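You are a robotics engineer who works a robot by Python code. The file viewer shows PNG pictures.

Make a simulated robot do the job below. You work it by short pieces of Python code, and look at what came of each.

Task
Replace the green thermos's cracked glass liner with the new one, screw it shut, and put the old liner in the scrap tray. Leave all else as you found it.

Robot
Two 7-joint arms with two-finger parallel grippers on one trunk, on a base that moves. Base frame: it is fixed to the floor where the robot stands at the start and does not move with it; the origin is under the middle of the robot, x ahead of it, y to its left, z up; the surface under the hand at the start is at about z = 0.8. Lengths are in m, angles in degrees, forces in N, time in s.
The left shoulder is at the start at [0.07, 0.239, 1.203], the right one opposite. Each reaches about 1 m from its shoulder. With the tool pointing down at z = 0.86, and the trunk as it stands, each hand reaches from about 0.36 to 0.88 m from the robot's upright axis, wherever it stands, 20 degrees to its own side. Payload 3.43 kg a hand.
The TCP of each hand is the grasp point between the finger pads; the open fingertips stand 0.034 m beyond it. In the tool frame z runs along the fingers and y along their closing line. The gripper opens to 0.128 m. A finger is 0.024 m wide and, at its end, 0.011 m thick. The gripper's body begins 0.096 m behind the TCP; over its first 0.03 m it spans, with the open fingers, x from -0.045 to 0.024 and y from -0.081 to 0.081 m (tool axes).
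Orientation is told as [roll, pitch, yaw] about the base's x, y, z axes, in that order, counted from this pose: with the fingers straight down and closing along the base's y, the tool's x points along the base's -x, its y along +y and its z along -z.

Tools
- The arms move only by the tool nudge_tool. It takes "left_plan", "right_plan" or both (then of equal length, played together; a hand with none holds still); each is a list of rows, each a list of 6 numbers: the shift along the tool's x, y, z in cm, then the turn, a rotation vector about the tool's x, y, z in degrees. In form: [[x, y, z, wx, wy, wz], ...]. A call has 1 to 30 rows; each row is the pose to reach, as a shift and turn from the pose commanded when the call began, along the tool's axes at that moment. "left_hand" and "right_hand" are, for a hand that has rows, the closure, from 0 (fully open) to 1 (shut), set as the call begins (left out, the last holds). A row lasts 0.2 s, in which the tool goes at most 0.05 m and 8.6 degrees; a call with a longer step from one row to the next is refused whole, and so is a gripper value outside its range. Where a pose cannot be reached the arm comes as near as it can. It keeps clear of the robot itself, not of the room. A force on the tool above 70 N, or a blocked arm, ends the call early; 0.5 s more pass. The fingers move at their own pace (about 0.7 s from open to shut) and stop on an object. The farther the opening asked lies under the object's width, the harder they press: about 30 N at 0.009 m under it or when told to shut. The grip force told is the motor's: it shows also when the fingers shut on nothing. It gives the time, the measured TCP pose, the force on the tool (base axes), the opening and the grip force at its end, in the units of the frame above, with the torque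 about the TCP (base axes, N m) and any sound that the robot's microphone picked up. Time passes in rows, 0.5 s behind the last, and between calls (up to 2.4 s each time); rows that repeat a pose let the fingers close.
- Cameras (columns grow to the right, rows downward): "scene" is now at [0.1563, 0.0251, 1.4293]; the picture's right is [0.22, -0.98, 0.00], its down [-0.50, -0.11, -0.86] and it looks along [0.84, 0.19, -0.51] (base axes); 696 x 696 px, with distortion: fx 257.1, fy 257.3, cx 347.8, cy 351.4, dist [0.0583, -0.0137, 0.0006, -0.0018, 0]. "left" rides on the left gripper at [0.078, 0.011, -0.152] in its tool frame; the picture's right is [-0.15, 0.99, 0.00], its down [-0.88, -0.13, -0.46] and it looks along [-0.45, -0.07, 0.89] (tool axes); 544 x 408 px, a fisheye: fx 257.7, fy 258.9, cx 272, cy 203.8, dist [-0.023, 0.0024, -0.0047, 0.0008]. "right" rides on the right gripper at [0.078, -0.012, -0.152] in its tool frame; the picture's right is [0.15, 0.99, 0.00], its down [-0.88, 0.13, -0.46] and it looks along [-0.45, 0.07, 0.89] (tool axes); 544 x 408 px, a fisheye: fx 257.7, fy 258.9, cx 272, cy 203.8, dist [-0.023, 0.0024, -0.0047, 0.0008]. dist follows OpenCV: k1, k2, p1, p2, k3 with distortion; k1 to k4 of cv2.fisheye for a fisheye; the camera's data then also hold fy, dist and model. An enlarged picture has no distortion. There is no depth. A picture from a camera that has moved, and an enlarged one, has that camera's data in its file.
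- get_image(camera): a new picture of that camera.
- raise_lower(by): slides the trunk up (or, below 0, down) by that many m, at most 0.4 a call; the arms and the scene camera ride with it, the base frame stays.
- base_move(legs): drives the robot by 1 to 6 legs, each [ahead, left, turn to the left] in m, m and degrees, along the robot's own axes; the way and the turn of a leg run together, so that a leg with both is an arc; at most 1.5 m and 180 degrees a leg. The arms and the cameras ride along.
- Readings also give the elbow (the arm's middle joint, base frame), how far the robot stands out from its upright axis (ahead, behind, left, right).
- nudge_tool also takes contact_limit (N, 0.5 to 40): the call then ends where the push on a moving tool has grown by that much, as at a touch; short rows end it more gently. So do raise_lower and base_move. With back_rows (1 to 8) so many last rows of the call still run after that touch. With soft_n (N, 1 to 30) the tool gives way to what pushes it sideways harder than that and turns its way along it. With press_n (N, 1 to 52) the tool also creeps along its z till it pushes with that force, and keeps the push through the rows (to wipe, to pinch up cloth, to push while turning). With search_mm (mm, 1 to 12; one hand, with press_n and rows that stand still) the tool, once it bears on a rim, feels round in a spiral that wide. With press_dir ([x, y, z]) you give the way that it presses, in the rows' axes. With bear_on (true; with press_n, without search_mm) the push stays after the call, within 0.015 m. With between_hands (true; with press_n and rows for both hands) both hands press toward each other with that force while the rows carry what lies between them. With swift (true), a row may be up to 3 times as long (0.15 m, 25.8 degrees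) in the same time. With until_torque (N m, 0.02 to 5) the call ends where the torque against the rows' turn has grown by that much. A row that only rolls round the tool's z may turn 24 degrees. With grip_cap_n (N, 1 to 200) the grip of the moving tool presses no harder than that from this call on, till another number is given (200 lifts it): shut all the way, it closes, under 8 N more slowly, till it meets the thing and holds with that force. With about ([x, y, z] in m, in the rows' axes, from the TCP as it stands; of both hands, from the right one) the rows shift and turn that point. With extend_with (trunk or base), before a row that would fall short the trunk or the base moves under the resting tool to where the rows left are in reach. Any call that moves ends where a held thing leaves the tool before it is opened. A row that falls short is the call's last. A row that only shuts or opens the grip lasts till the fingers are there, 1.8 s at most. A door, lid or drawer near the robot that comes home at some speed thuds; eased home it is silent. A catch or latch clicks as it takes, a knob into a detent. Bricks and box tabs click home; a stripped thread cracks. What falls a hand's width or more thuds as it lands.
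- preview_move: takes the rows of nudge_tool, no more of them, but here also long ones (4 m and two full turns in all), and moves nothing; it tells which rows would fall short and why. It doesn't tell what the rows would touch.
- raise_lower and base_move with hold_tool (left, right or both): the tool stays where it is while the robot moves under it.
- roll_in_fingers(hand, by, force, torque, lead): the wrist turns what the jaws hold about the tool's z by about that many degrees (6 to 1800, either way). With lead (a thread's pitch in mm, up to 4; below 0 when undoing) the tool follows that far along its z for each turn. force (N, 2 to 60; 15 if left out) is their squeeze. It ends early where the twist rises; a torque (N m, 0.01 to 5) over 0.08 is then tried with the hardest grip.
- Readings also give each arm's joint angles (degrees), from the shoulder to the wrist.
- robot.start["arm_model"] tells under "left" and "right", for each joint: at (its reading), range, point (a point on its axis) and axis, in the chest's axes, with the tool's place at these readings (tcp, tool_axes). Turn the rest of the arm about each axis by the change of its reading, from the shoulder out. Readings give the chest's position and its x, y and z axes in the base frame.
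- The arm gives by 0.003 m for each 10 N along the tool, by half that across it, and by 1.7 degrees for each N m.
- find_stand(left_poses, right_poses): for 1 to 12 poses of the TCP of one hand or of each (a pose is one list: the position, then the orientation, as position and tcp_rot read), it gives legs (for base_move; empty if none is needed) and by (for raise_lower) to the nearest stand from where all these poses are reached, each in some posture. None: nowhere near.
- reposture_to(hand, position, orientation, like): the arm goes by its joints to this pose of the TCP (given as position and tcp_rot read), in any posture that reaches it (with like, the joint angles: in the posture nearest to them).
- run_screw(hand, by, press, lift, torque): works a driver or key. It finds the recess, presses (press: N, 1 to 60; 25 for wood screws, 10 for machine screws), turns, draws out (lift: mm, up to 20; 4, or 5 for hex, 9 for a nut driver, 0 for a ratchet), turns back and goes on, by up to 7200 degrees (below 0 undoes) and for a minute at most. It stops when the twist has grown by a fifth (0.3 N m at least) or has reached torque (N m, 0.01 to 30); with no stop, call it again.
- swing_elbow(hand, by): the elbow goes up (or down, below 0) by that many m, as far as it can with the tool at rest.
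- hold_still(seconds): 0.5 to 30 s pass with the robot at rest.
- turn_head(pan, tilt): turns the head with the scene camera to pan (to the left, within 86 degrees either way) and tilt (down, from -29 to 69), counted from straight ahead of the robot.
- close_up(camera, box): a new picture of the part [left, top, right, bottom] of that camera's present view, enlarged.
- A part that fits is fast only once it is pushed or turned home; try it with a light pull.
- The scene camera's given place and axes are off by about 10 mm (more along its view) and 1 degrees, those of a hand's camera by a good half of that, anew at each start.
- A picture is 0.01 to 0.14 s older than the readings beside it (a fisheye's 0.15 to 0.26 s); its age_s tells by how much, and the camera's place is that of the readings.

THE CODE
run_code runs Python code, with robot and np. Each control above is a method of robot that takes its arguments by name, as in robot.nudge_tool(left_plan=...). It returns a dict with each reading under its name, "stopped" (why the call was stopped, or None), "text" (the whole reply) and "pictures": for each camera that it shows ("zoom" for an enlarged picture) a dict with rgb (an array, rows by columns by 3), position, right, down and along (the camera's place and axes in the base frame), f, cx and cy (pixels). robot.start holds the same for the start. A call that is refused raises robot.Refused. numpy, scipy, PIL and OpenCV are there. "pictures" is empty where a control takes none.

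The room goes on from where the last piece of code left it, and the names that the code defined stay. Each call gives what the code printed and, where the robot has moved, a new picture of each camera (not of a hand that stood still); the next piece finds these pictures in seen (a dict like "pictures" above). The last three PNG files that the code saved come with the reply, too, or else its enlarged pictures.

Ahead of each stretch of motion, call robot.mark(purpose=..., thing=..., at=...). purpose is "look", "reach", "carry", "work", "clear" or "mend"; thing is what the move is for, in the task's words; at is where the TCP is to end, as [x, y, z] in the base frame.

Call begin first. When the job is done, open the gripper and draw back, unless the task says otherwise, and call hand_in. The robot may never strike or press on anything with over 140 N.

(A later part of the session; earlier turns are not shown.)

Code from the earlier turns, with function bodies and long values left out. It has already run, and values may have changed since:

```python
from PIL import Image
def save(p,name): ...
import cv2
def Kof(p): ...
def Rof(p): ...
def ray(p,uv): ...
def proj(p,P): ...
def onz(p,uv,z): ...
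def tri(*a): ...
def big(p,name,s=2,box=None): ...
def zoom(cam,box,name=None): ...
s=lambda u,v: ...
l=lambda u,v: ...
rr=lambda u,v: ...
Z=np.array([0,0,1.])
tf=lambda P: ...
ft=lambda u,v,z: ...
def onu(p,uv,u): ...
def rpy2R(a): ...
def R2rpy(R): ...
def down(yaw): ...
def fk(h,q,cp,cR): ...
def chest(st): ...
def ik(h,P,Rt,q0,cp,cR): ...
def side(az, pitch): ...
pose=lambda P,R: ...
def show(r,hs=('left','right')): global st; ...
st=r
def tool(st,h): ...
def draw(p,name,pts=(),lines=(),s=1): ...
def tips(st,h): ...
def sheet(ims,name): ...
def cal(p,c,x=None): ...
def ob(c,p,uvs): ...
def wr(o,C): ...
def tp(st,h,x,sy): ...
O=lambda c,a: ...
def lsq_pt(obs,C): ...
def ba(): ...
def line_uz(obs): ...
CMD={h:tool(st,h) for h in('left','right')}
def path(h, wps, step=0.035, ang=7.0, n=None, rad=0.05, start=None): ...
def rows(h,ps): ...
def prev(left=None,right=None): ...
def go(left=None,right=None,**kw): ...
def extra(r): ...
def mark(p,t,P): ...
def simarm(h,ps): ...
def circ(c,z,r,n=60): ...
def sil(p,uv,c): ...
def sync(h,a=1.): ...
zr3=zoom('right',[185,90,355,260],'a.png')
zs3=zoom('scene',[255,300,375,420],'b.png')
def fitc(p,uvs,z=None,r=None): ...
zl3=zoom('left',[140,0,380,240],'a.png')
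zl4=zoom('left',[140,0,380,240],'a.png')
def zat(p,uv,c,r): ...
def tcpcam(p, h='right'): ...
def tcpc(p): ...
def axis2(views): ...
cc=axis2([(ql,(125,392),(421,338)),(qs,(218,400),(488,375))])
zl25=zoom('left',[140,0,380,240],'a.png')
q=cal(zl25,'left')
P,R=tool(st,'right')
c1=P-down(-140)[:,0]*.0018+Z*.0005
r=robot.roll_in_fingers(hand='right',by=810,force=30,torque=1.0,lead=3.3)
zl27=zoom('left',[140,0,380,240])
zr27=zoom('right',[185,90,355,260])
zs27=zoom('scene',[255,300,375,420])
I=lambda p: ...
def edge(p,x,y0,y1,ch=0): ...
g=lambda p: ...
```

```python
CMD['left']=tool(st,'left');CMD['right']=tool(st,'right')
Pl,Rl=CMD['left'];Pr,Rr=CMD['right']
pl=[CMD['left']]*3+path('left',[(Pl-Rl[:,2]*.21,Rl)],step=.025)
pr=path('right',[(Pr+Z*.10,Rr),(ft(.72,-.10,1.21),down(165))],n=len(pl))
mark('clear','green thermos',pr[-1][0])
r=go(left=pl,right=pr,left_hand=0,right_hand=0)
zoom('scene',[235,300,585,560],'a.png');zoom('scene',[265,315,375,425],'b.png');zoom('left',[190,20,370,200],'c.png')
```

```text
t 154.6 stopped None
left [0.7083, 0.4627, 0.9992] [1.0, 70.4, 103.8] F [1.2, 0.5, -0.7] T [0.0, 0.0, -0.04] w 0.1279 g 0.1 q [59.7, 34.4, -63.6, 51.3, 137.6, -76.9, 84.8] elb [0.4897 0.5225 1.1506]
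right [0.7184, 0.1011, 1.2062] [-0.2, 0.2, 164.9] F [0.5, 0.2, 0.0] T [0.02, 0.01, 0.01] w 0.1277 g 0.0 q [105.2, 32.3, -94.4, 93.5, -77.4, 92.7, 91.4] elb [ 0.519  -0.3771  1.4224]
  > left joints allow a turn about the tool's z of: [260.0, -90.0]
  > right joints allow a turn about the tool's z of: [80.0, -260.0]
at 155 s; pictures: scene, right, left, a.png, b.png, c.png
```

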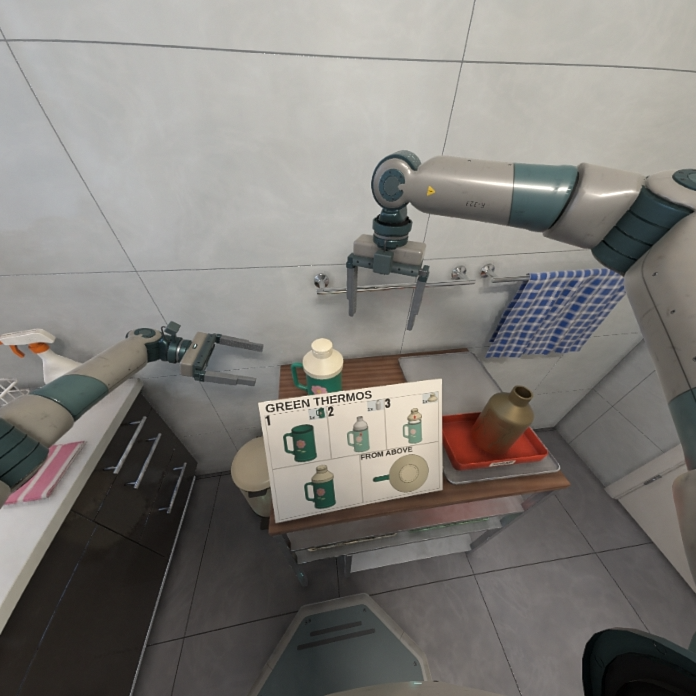

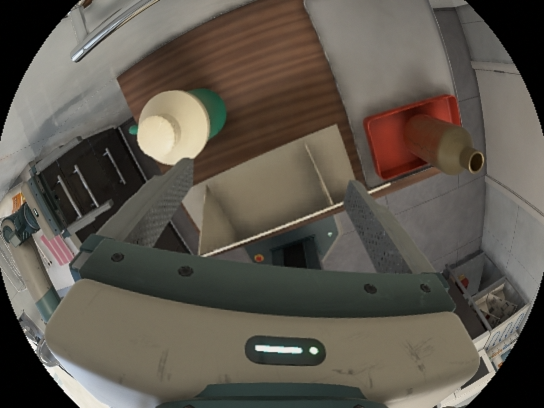

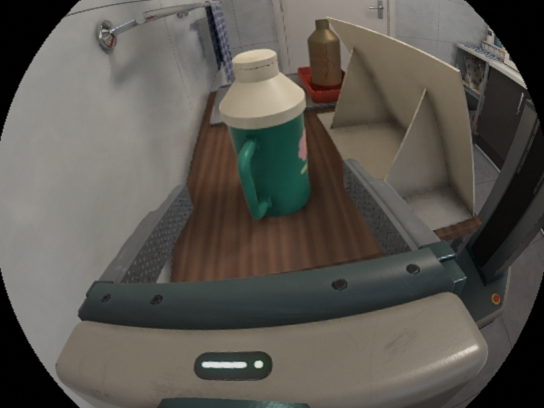

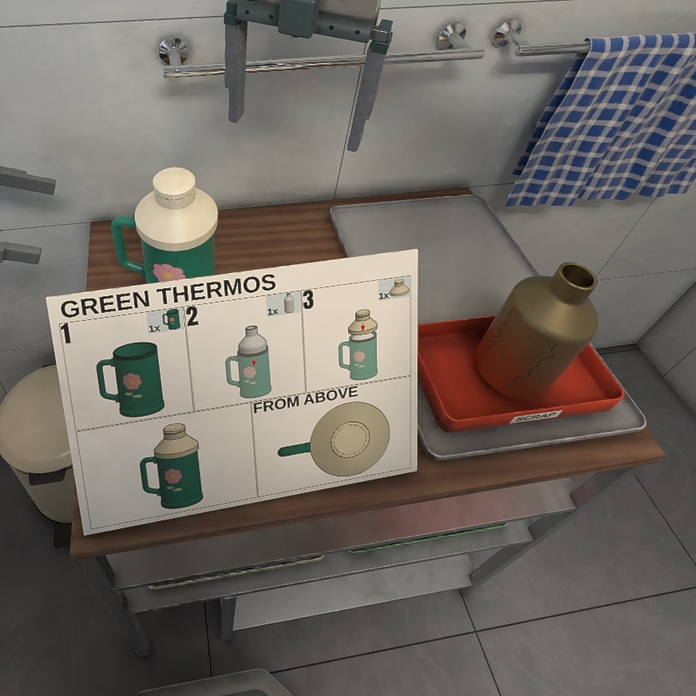

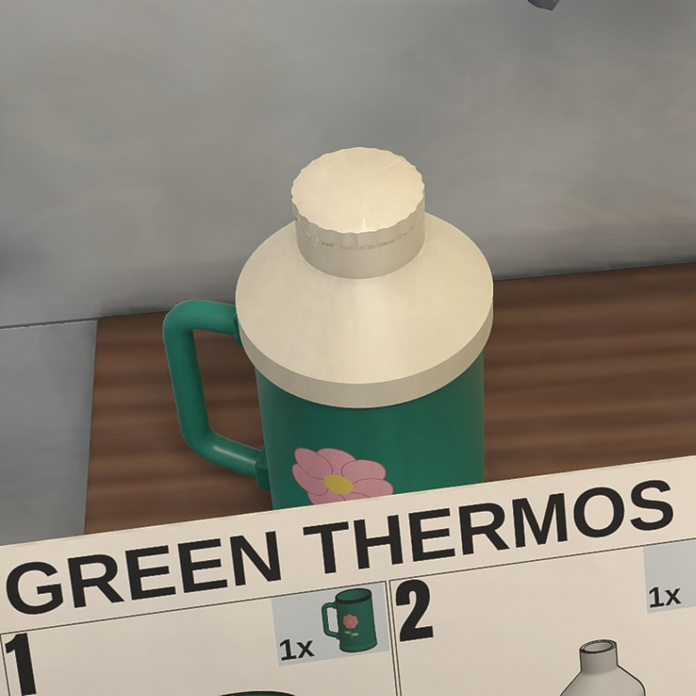

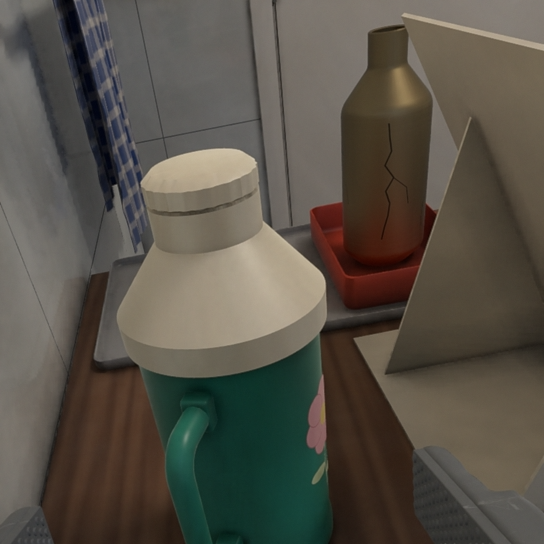

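Request:
hand_in()

```text
Handed in.
```

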